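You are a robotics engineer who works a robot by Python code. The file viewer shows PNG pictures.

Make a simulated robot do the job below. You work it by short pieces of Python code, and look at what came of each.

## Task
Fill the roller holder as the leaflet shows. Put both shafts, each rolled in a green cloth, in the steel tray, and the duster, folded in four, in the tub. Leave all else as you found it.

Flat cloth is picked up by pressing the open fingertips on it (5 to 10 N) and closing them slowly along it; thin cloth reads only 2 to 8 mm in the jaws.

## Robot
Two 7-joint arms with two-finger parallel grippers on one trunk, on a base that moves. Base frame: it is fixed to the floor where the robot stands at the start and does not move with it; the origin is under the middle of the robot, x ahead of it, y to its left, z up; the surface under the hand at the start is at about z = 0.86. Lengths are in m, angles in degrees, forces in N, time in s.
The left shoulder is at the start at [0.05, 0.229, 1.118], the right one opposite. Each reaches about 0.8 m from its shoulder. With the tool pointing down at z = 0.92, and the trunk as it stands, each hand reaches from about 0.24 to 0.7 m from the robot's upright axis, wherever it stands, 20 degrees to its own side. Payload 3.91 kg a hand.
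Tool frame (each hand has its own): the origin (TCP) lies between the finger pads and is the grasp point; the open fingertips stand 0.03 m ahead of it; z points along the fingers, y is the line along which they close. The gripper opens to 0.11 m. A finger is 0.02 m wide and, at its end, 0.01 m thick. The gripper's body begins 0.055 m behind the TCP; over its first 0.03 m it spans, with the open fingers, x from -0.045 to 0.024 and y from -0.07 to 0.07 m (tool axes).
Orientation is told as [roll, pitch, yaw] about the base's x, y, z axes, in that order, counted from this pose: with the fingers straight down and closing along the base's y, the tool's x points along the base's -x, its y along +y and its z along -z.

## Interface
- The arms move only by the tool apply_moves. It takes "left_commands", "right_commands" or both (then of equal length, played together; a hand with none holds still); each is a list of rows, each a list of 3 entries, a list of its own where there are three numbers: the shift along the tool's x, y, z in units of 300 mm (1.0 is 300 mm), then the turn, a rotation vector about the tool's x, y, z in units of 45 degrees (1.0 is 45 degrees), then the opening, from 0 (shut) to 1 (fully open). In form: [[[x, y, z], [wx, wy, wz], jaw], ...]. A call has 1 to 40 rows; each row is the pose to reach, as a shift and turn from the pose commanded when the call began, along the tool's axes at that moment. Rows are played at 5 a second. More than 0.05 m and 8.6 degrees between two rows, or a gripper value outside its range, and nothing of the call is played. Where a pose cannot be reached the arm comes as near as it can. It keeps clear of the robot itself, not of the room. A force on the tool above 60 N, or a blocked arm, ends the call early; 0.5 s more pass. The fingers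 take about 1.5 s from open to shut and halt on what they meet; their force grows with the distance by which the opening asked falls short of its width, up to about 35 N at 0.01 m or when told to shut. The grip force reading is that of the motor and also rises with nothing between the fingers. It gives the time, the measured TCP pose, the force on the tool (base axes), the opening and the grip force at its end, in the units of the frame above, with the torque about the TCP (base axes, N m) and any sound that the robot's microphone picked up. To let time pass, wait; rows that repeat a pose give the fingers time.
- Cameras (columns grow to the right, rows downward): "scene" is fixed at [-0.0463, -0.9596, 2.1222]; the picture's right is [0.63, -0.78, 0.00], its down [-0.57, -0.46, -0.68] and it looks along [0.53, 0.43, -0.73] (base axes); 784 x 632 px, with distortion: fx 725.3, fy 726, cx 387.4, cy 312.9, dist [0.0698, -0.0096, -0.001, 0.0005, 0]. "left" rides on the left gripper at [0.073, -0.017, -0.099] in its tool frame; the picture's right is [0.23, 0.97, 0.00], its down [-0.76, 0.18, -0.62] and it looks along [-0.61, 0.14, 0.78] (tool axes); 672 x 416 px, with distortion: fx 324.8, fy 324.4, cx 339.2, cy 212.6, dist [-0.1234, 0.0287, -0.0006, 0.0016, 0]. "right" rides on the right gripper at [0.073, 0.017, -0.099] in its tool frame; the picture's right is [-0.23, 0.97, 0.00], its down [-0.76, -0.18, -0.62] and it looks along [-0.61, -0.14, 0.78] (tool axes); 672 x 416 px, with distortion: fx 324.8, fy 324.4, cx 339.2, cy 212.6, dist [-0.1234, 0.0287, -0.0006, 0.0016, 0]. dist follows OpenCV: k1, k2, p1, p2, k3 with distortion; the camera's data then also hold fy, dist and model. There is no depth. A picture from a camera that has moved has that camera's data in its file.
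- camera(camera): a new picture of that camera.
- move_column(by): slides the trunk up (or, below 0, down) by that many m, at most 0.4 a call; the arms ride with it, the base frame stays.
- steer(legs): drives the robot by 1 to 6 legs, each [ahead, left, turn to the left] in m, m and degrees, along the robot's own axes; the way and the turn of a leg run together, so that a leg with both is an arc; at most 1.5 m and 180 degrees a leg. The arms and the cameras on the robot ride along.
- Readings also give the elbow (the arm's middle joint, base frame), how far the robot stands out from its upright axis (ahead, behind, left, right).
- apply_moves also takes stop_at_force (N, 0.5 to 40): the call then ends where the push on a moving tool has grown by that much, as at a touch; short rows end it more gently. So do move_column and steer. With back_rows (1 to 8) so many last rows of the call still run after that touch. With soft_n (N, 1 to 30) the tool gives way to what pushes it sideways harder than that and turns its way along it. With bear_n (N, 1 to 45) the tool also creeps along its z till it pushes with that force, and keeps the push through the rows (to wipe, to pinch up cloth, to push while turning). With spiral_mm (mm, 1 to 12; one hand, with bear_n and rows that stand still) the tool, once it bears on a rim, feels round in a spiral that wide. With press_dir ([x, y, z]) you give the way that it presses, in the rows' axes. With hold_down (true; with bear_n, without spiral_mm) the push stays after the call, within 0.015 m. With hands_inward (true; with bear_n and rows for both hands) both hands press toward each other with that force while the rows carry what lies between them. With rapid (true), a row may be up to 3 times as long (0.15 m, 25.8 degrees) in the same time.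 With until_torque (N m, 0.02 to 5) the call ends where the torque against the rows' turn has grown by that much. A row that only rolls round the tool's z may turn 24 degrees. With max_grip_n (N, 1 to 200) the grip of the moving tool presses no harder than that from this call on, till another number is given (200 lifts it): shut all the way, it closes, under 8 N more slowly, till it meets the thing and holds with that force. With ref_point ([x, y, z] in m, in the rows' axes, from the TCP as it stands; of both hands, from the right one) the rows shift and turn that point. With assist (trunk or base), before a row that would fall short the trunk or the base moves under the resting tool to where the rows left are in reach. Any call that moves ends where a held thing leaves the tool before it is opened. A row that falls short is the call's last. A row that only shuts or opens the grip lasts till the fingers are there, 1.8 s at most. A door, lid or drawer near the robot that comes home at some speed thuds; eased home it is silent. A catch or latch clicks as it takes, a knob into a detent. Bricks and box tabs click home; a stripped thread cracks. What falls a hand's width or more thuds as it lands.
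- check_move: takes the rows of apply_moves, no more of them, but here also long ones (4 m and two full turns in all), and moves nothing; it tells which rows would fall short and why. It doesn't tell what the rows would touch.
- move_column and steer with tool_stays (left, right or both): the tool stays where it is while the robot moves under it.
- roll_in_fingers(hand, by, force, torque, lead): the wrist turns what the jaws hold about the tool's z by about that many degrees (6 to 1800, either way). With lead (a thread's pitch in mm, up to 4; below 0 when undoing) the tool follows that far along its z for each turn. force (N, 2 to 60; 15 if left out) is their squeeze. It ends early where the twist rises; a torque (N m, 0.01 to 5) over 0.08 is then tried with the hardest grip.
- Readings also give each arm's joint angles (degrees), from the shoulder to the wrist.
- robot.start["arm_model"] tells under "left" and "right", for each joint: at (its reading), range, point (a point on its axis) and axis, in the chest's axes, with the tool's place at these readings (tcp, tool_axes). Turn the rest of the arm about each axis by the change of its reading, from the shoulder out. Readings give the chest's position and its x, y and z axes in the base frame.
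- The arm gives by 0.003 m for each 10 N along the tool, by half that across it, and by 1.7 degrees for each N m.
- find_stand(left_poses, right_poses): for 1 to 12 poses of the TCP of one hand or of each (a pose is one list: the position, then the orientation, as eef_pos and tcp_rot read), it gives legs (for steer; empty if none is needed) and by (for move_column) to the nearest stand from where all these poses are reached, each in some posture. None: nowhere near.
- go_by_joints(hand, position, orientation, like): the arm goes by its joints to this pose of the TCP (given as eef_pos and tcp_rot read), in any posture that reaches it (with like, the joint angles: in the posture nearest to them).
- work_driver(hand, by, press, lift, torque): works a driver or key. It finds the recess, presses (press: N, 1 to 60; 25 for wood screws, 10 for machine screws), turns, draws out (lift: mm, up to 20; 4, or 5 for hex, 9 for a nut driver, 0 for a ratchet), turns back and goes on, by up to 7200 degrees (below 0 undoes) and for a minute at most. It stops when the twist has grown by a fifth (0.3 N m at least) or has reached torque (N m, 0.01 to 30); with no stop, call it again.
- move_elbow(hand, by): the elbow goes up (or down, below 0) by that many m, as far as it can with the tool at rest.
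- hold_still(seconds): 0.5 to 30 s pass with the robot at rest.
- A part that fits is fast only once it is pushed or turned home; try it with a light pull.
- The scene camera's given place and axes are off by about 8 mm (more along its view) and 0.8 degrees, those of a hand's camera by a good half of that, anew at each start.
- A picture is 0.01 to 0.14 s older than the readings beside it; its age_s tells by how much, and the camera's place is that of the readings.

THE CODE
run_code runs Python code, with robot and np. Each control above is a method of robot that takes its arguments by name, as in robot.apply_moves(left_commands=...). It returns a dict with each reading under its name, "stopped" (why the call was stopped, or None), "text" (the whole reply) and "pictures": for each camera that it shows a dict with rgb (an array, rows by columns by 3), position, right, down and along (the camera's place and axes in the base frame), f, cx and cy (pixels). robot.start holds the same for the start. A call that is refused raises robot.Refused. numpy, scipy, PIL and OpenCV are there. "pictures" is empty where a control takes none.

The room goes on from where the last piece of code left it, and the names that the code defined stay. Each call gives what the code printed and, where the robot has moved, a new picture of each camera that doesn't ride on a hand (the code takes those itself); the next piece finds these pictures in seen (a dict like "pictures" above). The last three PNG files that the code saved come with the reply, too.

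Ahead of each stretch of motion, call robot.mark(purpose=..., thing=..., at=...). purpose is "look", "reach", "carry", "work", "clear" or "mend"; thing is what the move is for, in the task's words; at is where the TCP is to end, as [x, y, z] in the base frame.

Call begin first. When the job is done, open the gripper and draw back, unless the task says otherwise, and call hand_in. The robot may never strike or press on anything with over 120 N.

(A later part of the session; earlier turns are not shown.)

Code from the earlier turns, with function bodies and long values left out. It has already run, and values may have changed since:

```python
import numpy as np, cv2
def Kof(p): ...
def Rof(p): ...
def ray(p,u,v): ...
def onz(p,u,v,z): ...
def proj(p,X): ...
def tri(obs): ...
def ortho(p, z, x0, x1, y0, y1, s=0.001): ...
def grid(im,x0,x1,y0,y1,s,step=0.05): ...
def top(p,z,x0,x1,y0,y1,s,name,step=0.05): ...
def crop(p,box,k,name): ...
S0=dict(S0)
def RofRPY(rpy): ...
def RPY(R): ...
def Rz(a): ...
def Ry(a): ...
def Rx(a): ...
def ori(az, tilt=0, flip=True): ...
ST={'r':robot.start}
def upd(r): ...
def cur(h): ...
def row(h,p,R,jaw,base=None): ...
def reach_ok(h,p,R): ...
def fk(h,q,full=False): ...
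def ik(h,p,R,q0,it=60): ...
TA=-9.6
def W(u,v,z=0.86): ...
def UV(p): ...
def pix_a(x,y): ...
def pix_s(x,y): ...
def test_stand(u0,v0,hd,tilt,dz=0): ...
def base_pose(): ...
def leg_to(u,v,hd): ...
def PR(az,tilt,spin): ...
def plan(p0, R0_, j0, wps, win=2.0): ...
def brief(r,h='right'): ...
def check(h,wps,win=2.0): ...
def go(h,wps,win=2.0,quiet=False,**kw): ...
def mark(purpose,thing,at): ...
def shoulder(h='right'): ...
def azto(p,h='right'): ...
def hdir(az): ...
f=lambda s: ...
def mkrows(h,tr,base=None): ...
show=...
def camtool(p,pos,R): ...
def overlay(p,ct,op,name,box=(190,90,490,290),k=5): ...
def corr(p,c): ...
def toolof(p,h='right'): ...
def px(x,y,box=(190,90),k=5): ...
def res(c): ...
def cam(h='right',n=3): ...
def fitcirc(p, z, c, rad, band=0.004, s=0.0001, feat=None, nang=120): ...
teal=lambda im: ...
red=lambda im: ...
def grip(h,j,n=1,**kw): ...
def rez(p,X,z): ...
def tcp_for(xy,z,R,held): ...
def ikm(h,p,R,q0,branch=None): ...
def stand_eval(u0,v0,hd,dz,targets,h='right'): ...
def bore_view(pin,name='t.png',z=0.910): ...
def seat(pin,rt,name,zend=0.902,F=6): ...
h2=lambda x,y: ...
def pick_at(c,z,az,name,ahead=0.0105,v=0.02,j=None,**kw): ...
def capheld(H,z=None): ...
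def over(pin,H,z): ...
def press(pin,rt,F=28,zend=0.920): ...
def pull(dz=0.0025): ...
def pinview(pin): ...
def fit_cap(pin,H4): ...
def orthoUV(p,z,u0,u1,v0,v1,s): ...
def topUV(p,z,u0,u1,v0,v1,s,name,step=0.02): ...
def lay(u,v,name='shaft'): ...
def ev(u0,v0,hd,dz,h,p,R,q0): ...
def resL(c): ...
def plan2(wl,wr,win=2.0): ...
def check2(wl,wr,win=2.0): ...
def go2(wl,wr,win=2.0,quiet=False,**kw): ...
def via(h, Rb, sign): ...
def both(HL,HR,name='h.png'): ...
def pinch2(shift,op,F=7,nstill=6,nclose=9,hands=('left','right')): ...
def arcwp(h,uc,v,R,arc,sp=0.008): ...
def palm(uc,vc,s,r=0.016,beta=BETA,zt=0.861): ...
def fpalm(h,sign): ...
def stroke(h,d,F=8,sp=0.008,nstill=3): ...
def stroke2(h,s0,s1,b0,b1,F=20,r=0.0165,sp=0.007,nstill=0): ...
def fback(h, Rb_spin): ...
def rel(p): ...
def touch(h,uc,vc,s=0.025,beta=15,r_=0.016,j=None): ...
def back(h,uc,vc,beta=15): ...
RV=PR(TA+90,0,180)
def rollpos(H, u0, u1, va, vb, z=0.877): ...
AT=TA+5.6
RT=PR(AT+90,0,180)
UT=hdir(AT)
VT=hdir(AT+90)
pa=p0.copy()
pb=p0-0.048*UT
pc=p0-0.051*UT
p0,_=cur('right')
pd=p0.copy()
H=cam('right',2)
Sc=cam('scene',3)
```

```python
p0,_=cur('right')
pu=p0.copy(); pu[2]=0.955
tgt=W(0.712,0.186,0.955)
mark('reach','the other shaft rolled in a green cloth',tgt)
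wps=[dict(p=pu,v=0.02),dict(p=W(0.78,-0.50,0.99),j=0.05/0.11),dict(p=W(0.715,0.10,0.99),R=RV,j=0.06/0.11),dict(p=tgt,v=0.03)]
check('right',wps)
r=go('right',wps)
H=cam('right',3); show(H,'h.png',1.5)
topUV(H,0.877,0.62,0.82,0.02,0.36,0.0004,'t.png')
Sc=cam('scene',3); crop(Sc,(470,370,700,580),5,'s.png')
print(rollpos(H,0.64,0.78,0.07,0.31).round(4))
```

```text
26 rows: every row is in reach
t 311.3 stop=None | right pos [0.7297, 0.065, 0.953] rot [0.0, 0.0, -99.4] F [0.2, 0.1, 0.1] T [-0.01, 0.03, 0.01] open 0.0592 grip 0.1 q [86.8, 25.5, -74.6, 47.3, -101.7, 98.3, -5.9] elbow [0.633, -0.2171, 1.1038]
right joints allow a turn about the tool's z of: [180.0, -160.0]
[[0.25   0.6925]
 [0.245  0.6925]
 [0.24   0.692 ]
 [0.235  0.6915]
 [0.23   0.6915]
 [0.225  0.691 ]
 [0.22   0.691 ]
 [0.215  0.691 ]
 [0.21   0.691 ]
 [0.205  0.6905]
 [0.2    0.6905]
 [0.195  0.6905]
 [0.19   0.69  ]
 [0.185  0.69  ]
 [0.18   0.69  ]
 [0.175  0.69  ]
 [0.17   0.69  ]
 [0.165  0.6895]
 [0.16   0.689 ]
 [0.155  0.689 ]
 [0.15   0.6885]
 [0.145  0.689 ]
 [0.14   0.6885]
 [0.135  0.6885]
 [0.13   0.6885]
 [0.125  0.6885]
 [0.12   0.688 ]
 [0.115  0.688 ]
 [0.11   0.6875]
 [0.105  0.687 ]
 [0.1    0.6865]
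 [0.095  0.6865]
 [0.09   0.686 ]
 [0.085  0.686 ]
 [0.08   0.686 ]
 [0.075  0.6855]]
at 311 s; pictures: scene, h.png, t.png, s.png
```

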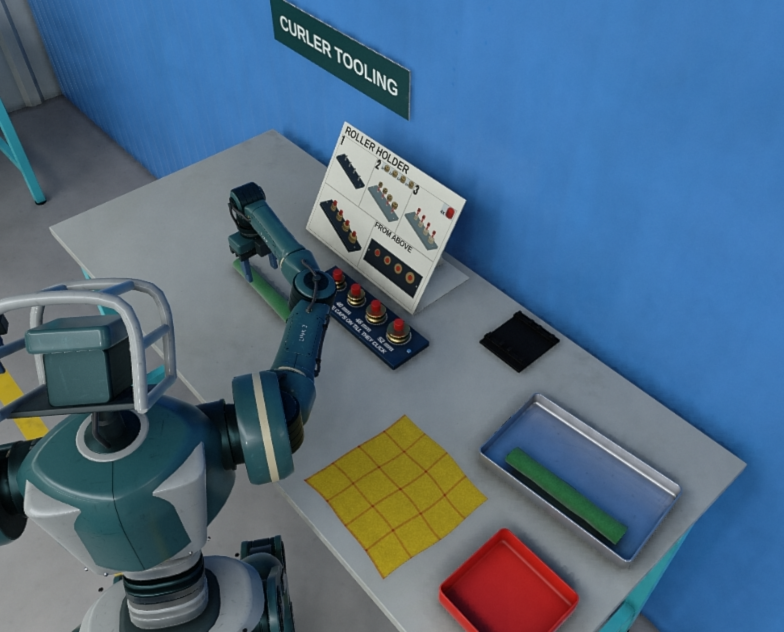

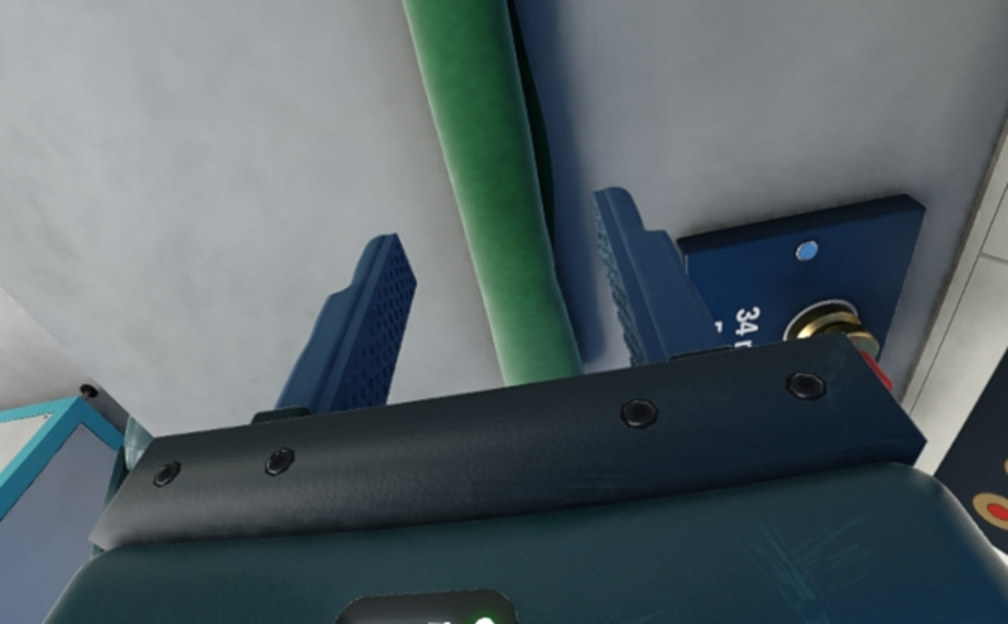

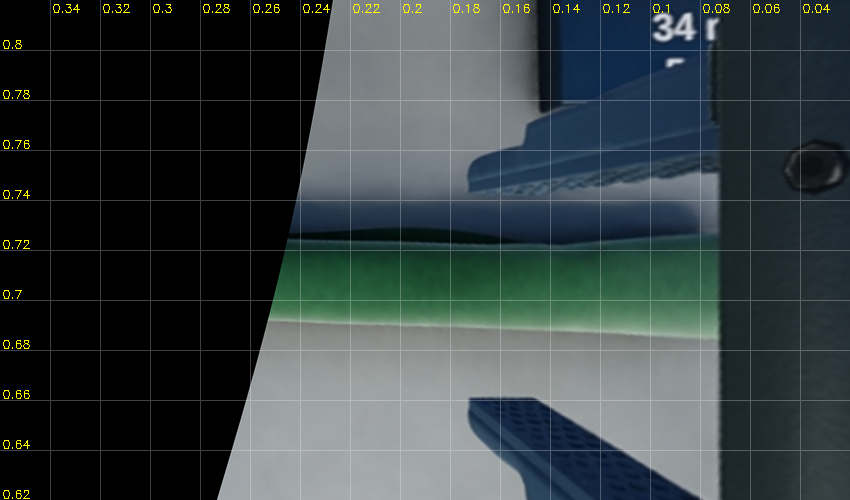

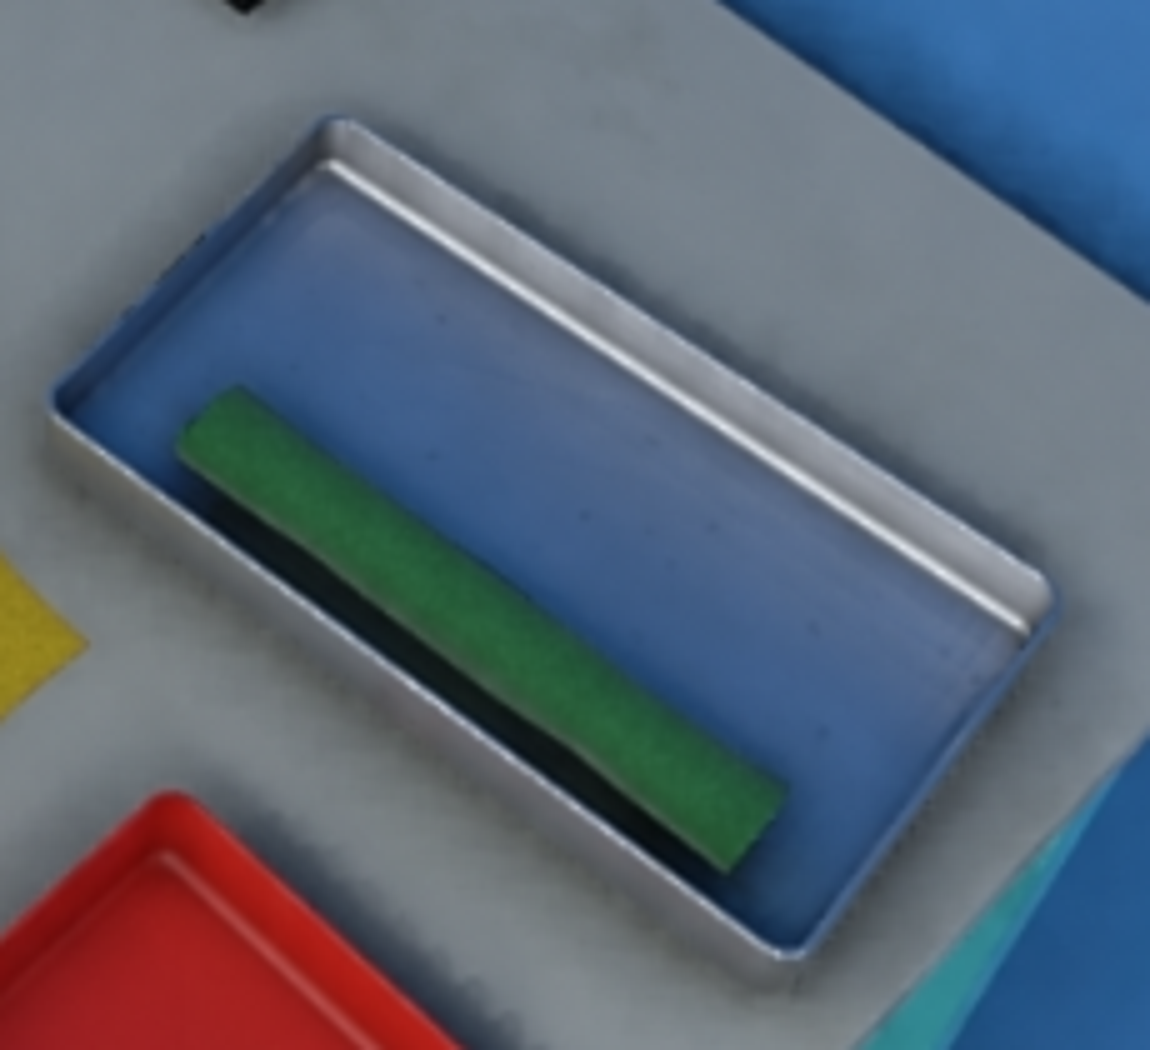

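```python
R1=PR(TA+88,0,180)
tgt=W(0.7068,0.186,0.8975)
mark('reach','the other shaft rolled in a green cloth',tgt)
r=go('right',[dict(p=W(0.7068,0.186,0.925),R=R1,v=0.02,j=0.056/0.11),dict(p=tgt,v=0.012)],win=1.5,stop_at_force=8)
H=cam('right',2); show(H,'h.png',1.5)
print(UV(cur('right')[0]))
```

```text
t 314.0 stop=None | right pos [0.7278, 0.0658, 0.8977] rot [0.0, 0.0, -101.7] F [-0.1, 0.1, 0.1] T [-0.01, -0.02, 0.0] open 0.0562 grip 0.1 q [81.6, 25.6, -75.6, 47.7, -102.9, 92.7, -3.2] elbow [0.631, -0.2189, 1.0772]
right joints allow a turn about the tool's z of: [180.0, -170.0]
[0.70663453 0.18625283 0.8977    ]
at 314 s; pictures: scene, h.png
```

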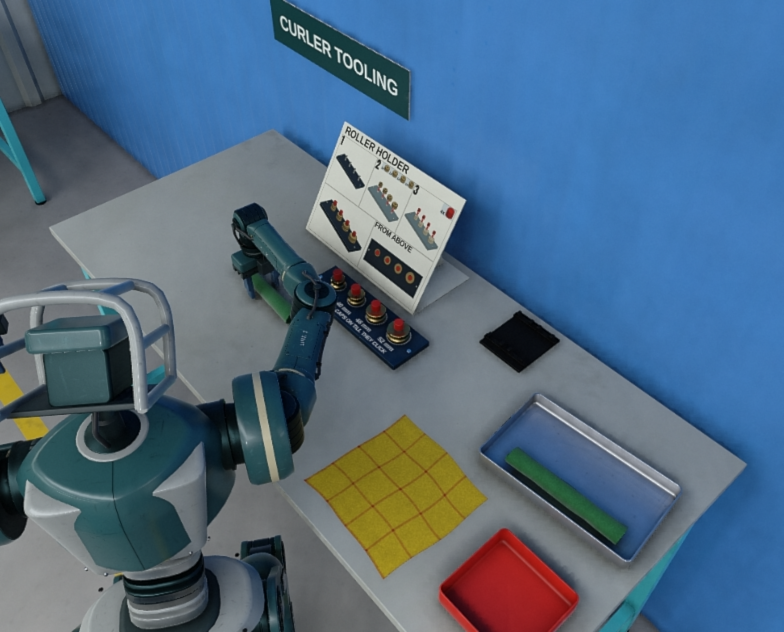

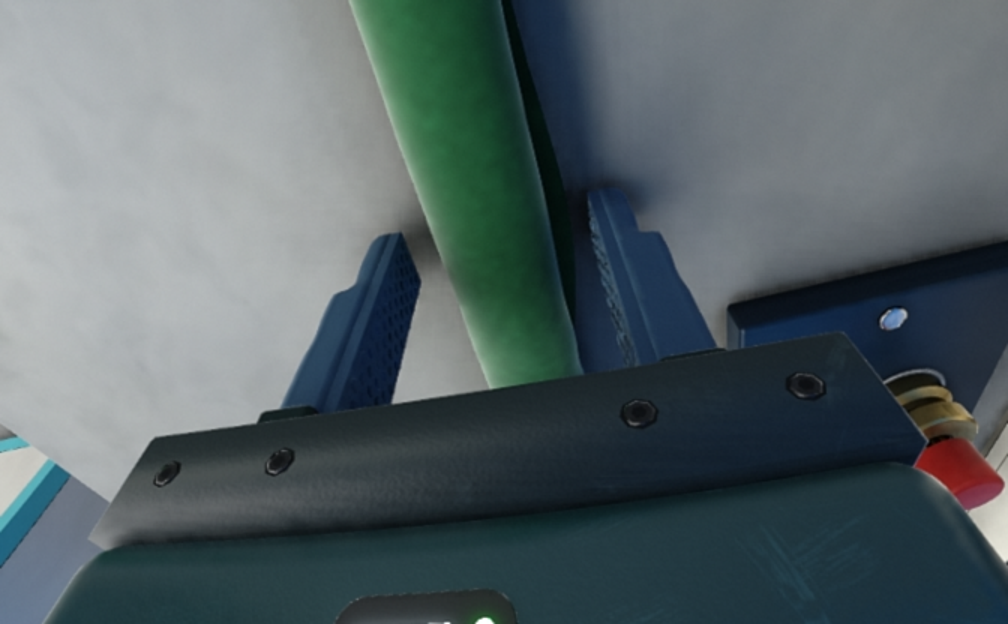

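```python
P2=np.array([0.7094,-0.7675,0.9033])
r=grip('right',0.0,n=1)
p0,_=cur('right')
hov=P2+0.112*UT; hov[2]=0.975
mark('carry','the other shaft rolled in a green cloth, to the steel tray',hov)
r=go('right',[dict(p=p0+np.array([0,0,0.02]),v=0.008),dict(p=p0+np.array([0,0,0.085]),v=0.02)],win=1.5)
H=cam('right',2); show(H,'h.png',1.5)
Sc=cam('scene',3); crop(Sc,(190,170,380,360),5,'s.png')
wps=[dict(p=W(0.71,-0.05,0.995),R=RV,v=0.03),dict(p=W(0.78,-0.40,0.995),v=0.035),dict(p=hov,R=RT,v=0.03)]
check('right',wps)
```

```text
t 314.8 stop=None | right pos [0.7274, 0.0659, 0.8976] rot [0.0, 0.0, -101.7] F [-1.0, 0.7, 0.1] T [-0.05, 0.01, 0.02] open 0.0301 grip 35.0 q [81.6, 25.5, -75.6, 47.7, -102.8, 92.8, -3.2] elbow [0.631, -0.2189, 1.0772]
left_mean force: [-0.07, -0.3, 0.09]
right_mean force: [-0.49, 0.28, 0.07]
right joints allow a turn about the tool's z of: [180.0, -170.0]
t 316.7 stop=None | right pos [0.7284, 0.0651, 0.9826] rot [0.0, 0.0, -101.7] F [-0.2, 0.0, -7.3] T [-0.01, -0.02, 0.0] open 0.0301 grip 34.9 q [89.8, 25.1, -74.3, 46.8, -101.0, 101.1, -3.5] elbow [0.6309, -0.2152, 1.119]
right joints allow a turn about the tool's z of: [180.0, -160.0]
30 rows: every row is in reach
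at 318 s; pictures: scene, h.png, s.png
```

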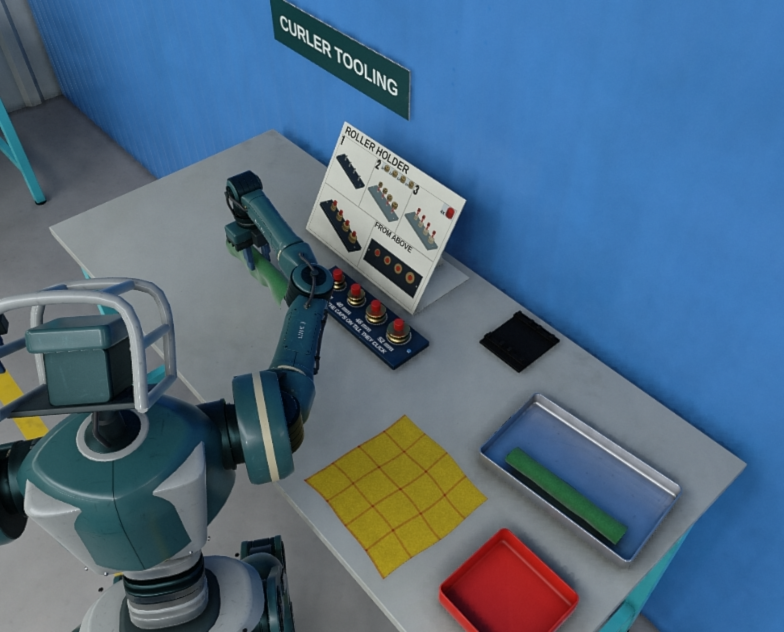

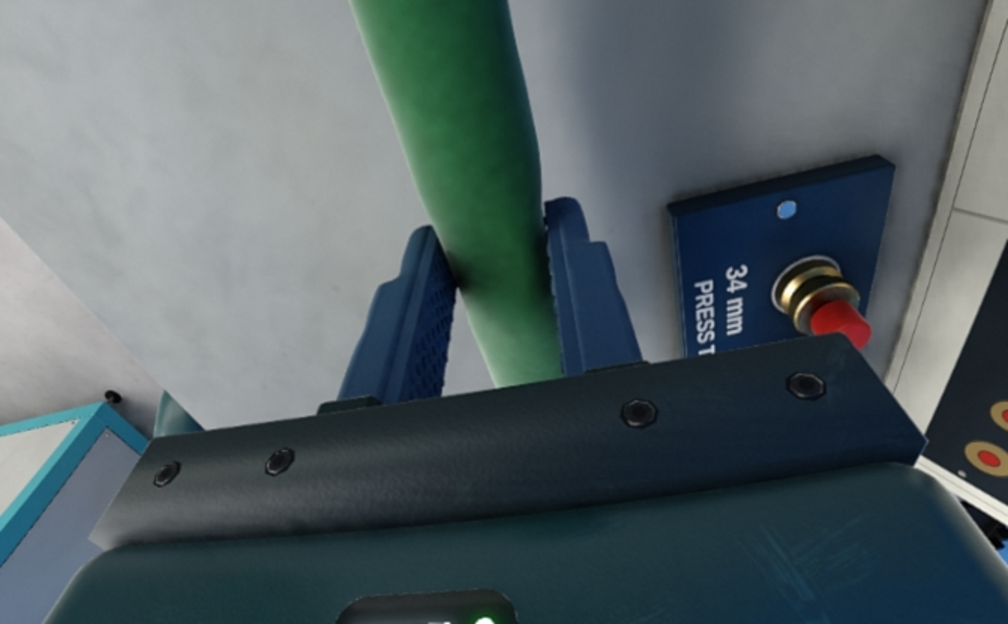

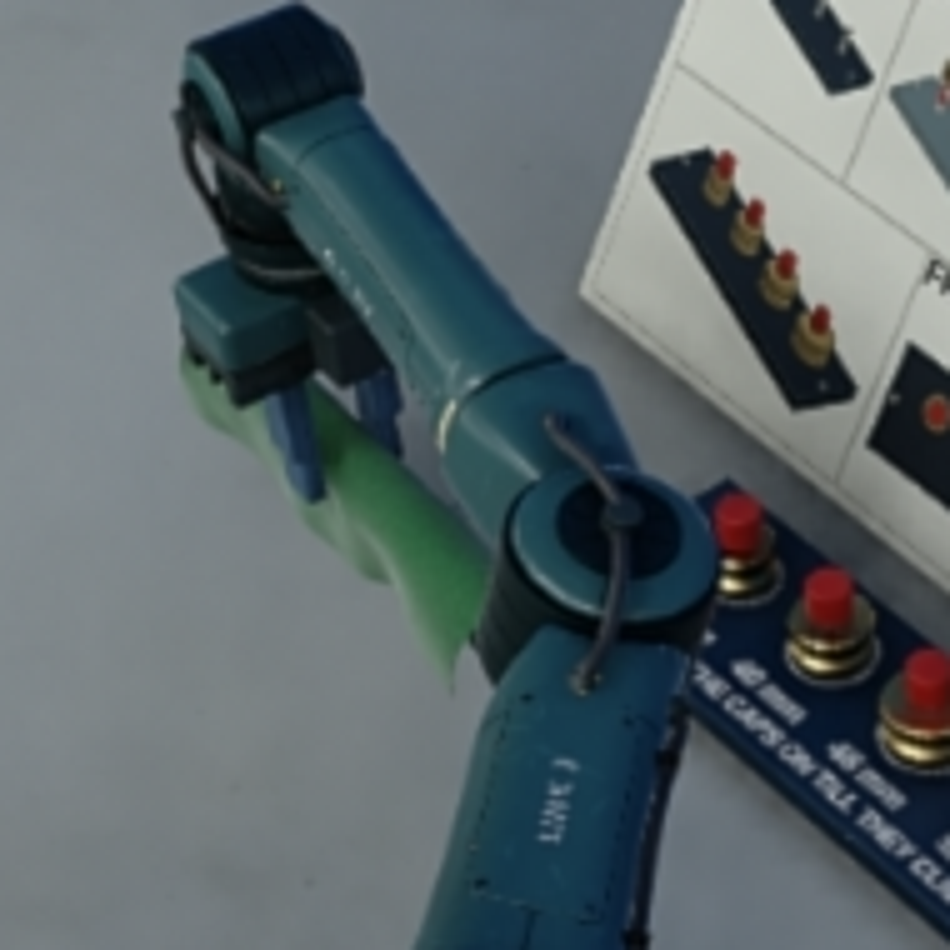

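```python
r=go('right',wps)
H=cam('right',3); show(H,'h.png',1.5)
Sc=cam('scene',3); crop(Sc,(490,330,720,580),4.5,'s.png')
topUV(H,0.89,0.74,1.02,-0.82,-0.45,0.0005,'t.png')
print(UV(cur('right')[0]))
```

```text
t 324.7 stop=None | right pos [0.8224, -0.7757, 0.9744] rot [0.0, 0.1, -94.0] F [-0.2, 0.4, -7.3] T [-0.05, -0.04, 0.01] open 0.0301 grip 34.9 q [77.2, 109.8, -75.3, 28.8, -90.2, 95.0, -112.3] elbow [0.5631, -0.6251, 1.139]
right joints allow a turn about the tool's z of: [280.0, -60.0]
[ 0.94024566 -0.62768651  0.9744    ]
at 325 s; pictures: scene, h.png, s.png, t.png
```

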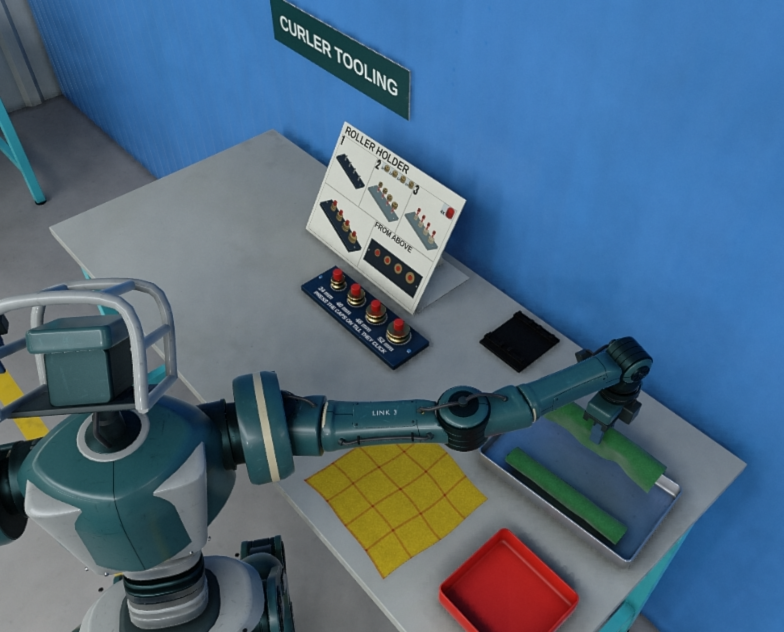

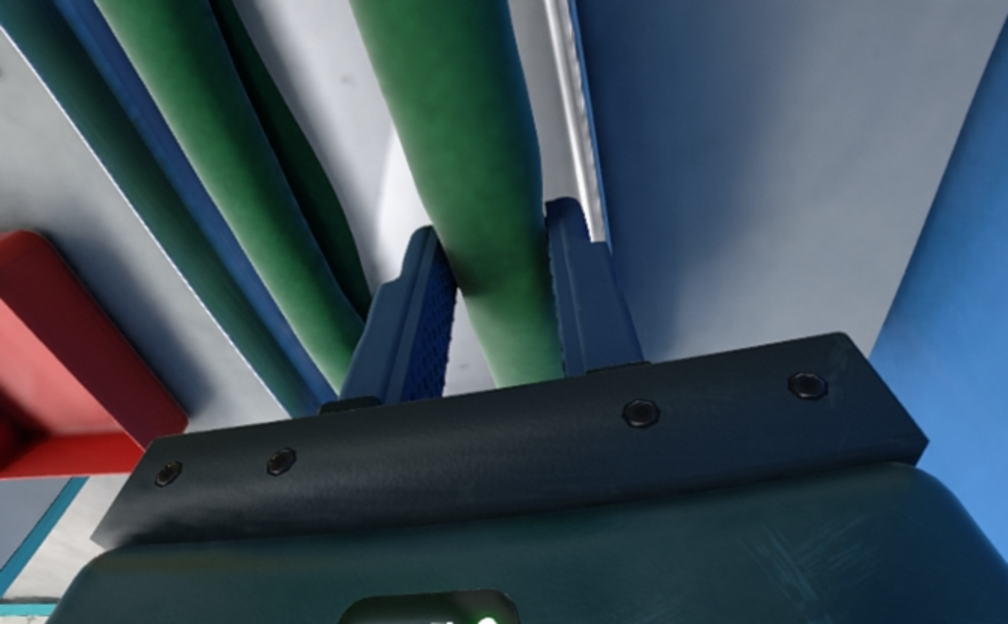

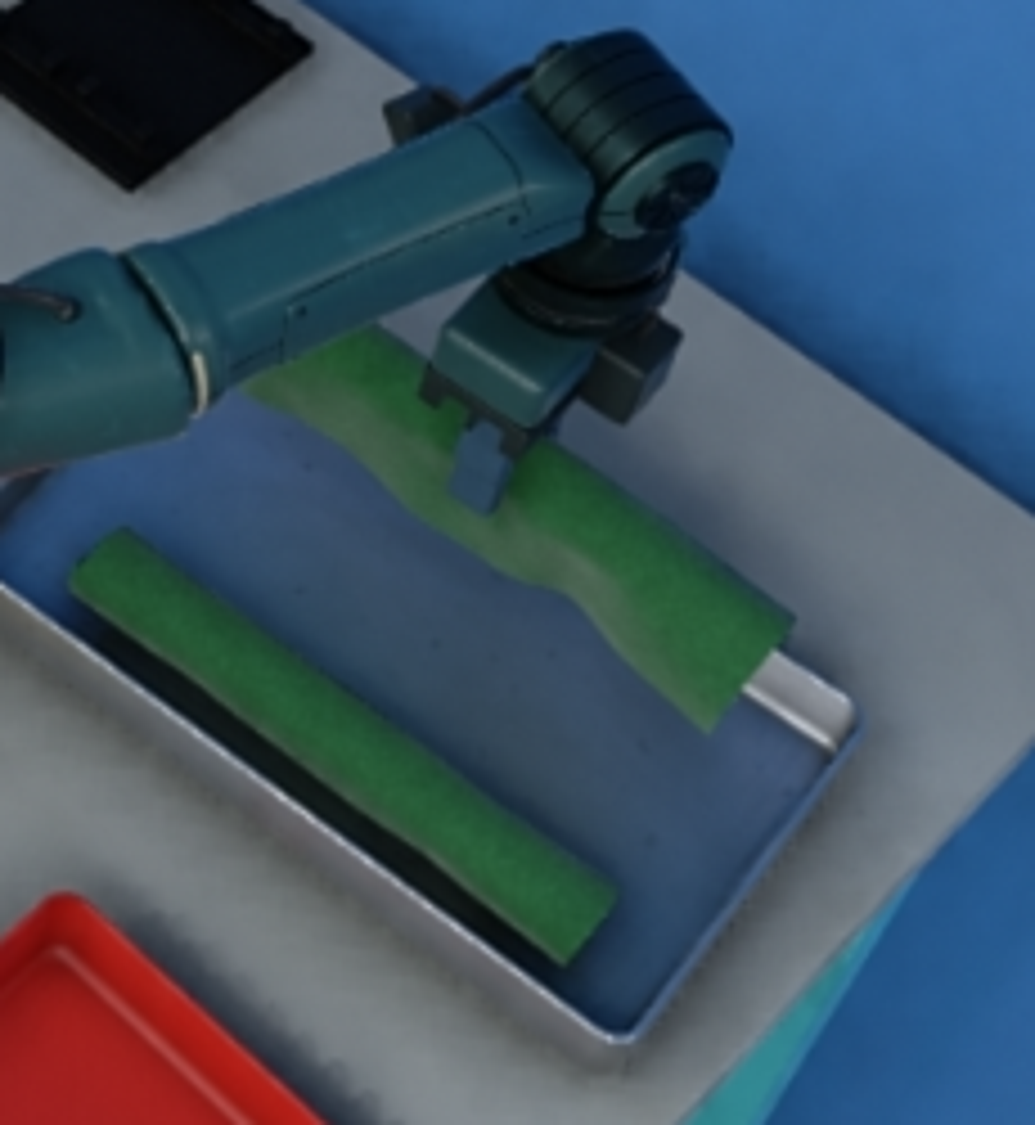

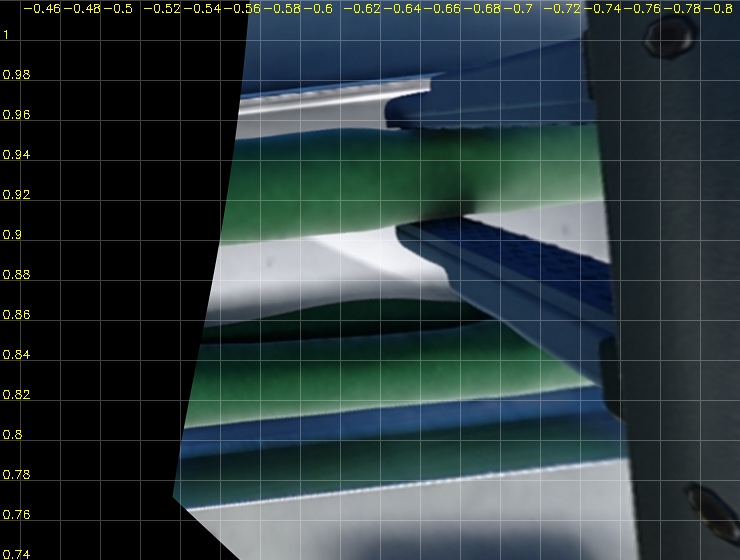

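```python
p0,_=cur('right')
pa=p0-0.002*UT; pa[2]=0.947
pb=p0-0.047*UT; pb[2]=0.909
pc=p0-0.050*UT; pc[2]=0.894
mark('carry','the other shaft rolled in a green cloth, into the steel tray',[pc[0],pc[1],0.902])
r=go('right',[dict(p=pa,R=RT,v=0.015),dict(p=pb,v=0.011)],win=1.5,quiet=True)
r=go('right',[dict(p=pc,v=0.003)],win=1.0,stop_at_force=8)
H=cam('right',2); show(H,'h.png',1.5)
Sc=cam('scene',3); crop(Sc,(490,350,700,580),5,'s.png')
```

```text
t 328.5 stop=stopped in row 5 (right hand): the force on the tool changed by as much as was asked; the commanded pose now lies on the row's line, as far along as the tool got | right pos [0.7739, -0.7715, 0.9032] rot [0.0, -0.1, -94.1] F [-0.4, -0.2, -3.4] T [-0.08, 0.01, 0.0] open 0.0301 grip 35.3 q [89.4, 124.7, -94.9, 54.4, -86.7, 85.8, -102.1] elbow [0.4918, -0.6681, 1.1139]
right joints allow a turn about the tool's z of: [270.0, -70.0]
stopped in row 5 (right hand): the force on the tool changed by as much as was asked; the commanded pose now lies on the row's line, as far along as the tool got
at 329 s; pictures: scene, h.png, s.png
```

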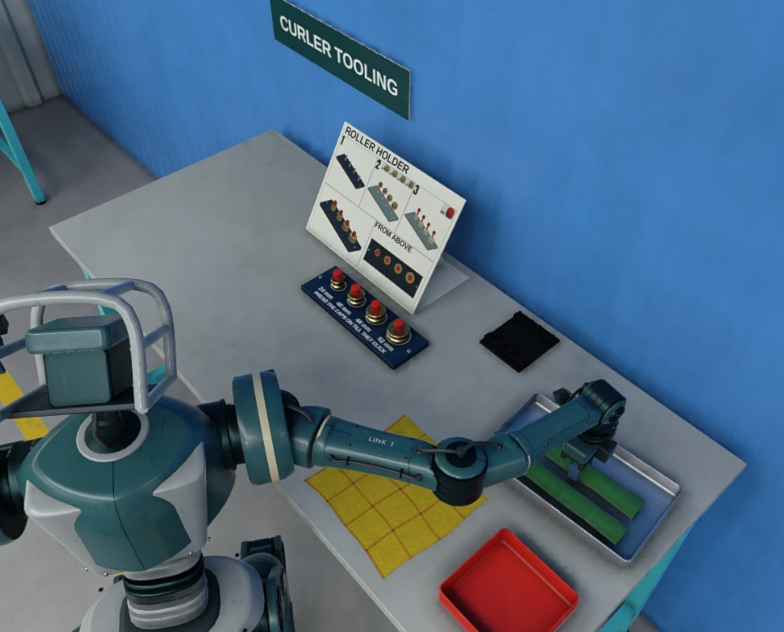

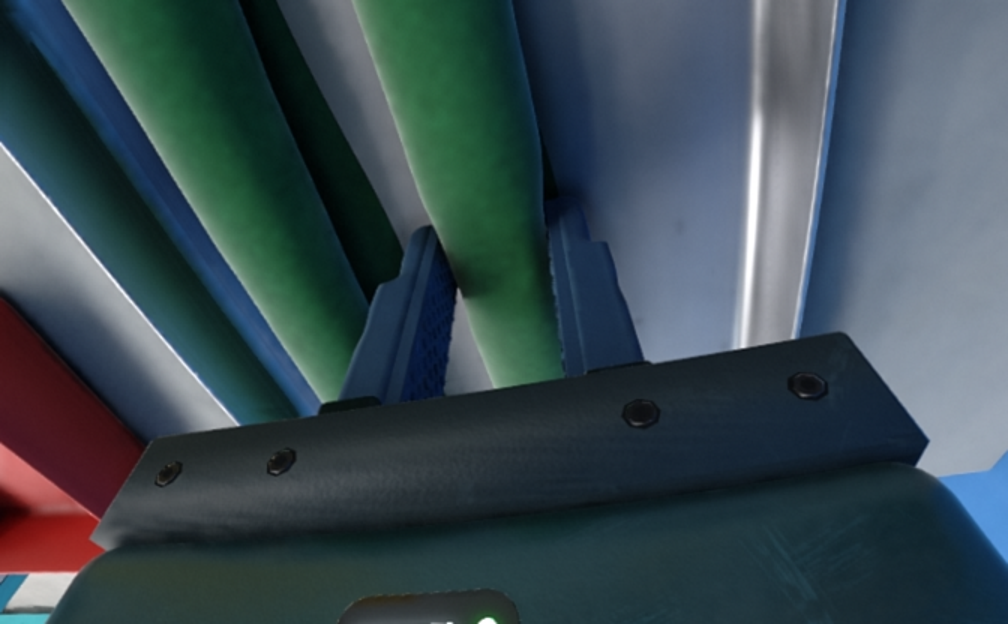

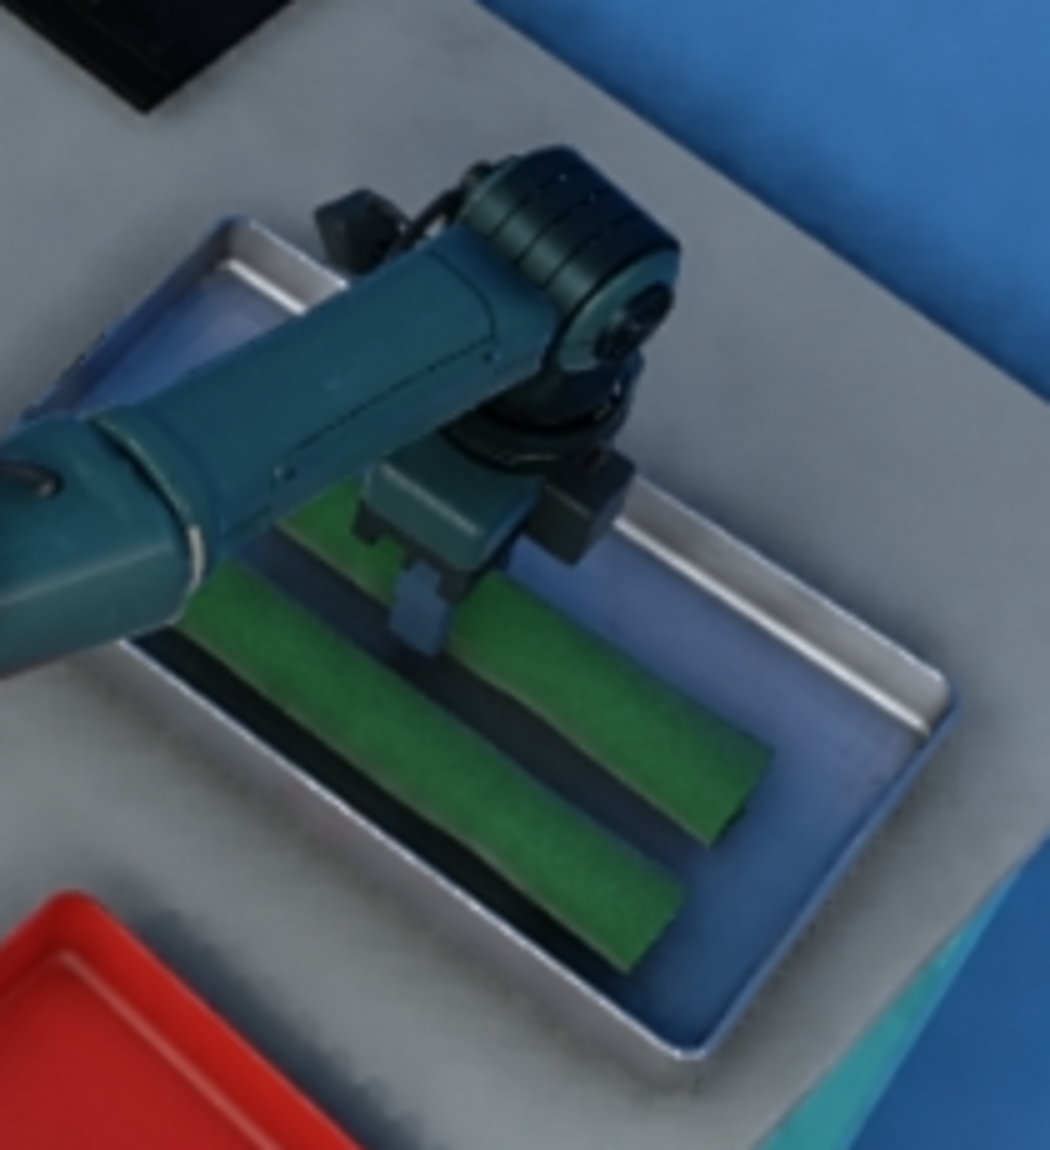

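```python
p0,_=cur('right')
pd=p0.copy(); pd[2]-=0.002
mark('clear','the other shaft rolled in a green cloth, in the steel tray',pd)
r=go('right',[dict(p=pd,n=2)],win=1.0,quiet=True)
r=grip('right',0.044/0.11,n=1)
H=cam('right',2); show(H,'h.png',1.5)
Sc=cam('scene',3); crop(Sc,(490,350,700,580),5,'s.png')
```

```text
t 331.5 stop=None | right pos [0.7739, -0.772, 0.9035] rot [0.0, -0.1, -94.1] F [-0.1, 0.2, -0.1] T [-0.01, -0.02, 0.0] open 0.0439 grip 0.0 q [89.4, 124.6, -95.0, 54.1, -86.5, 85.7, -102.3] elbow [0.493, -0.6679, 1.1148]
left_mean force: [-0.11, -0.4, 0.71]
right_mean force: [-0.22, 0.28, -0.92]
right joints allow a turn about the tool's z of: [270.0, -70.0]
at 332 s; pictures: scene, h.png, s.png
```

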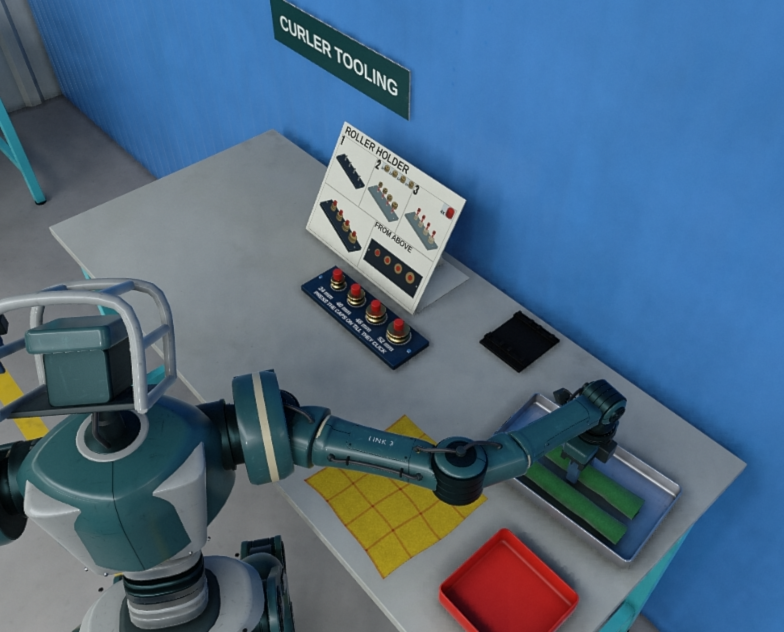

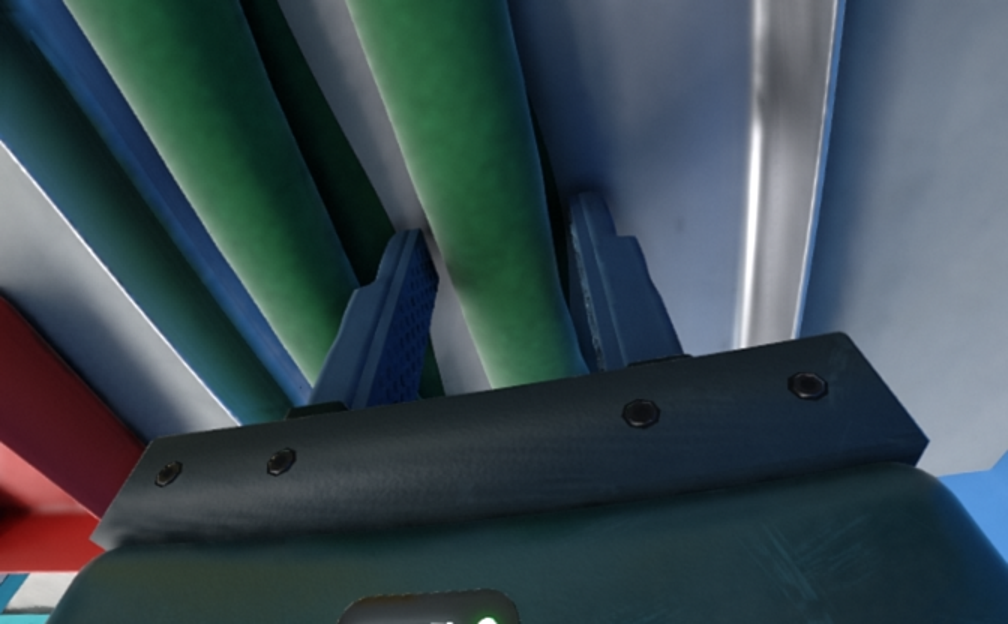

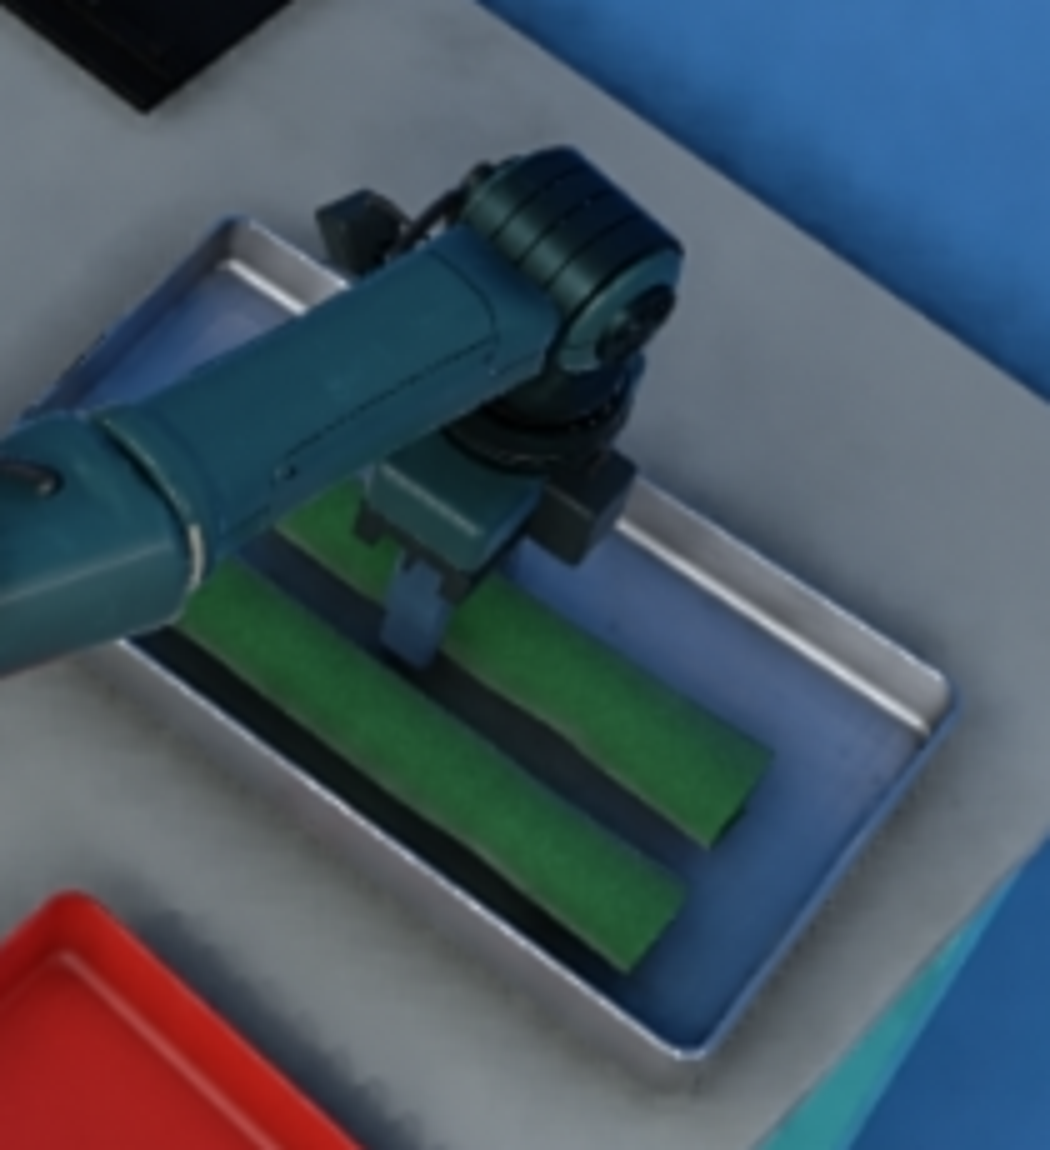

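```python
topUV(S0,0.861,0.40,0.80,-0.85,-0.25,0.0005,'t.png')
topUV(S0,0.91,0.40,0.80,-0.90,-0.50,0.0005,'t2.png')
crop(S0,(290,400,600,632),4,'s.png')
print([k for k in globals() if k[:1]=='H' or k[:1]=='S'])
```

```text
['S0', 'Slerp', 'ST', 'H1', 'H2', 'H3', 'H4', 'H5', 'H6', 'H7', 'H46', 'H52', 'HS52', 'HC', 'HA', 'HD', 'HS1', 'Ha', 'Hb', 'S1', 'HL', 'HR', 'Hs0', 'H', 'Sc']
at 332 s; pictures: t.png, t2.png, s.png
```

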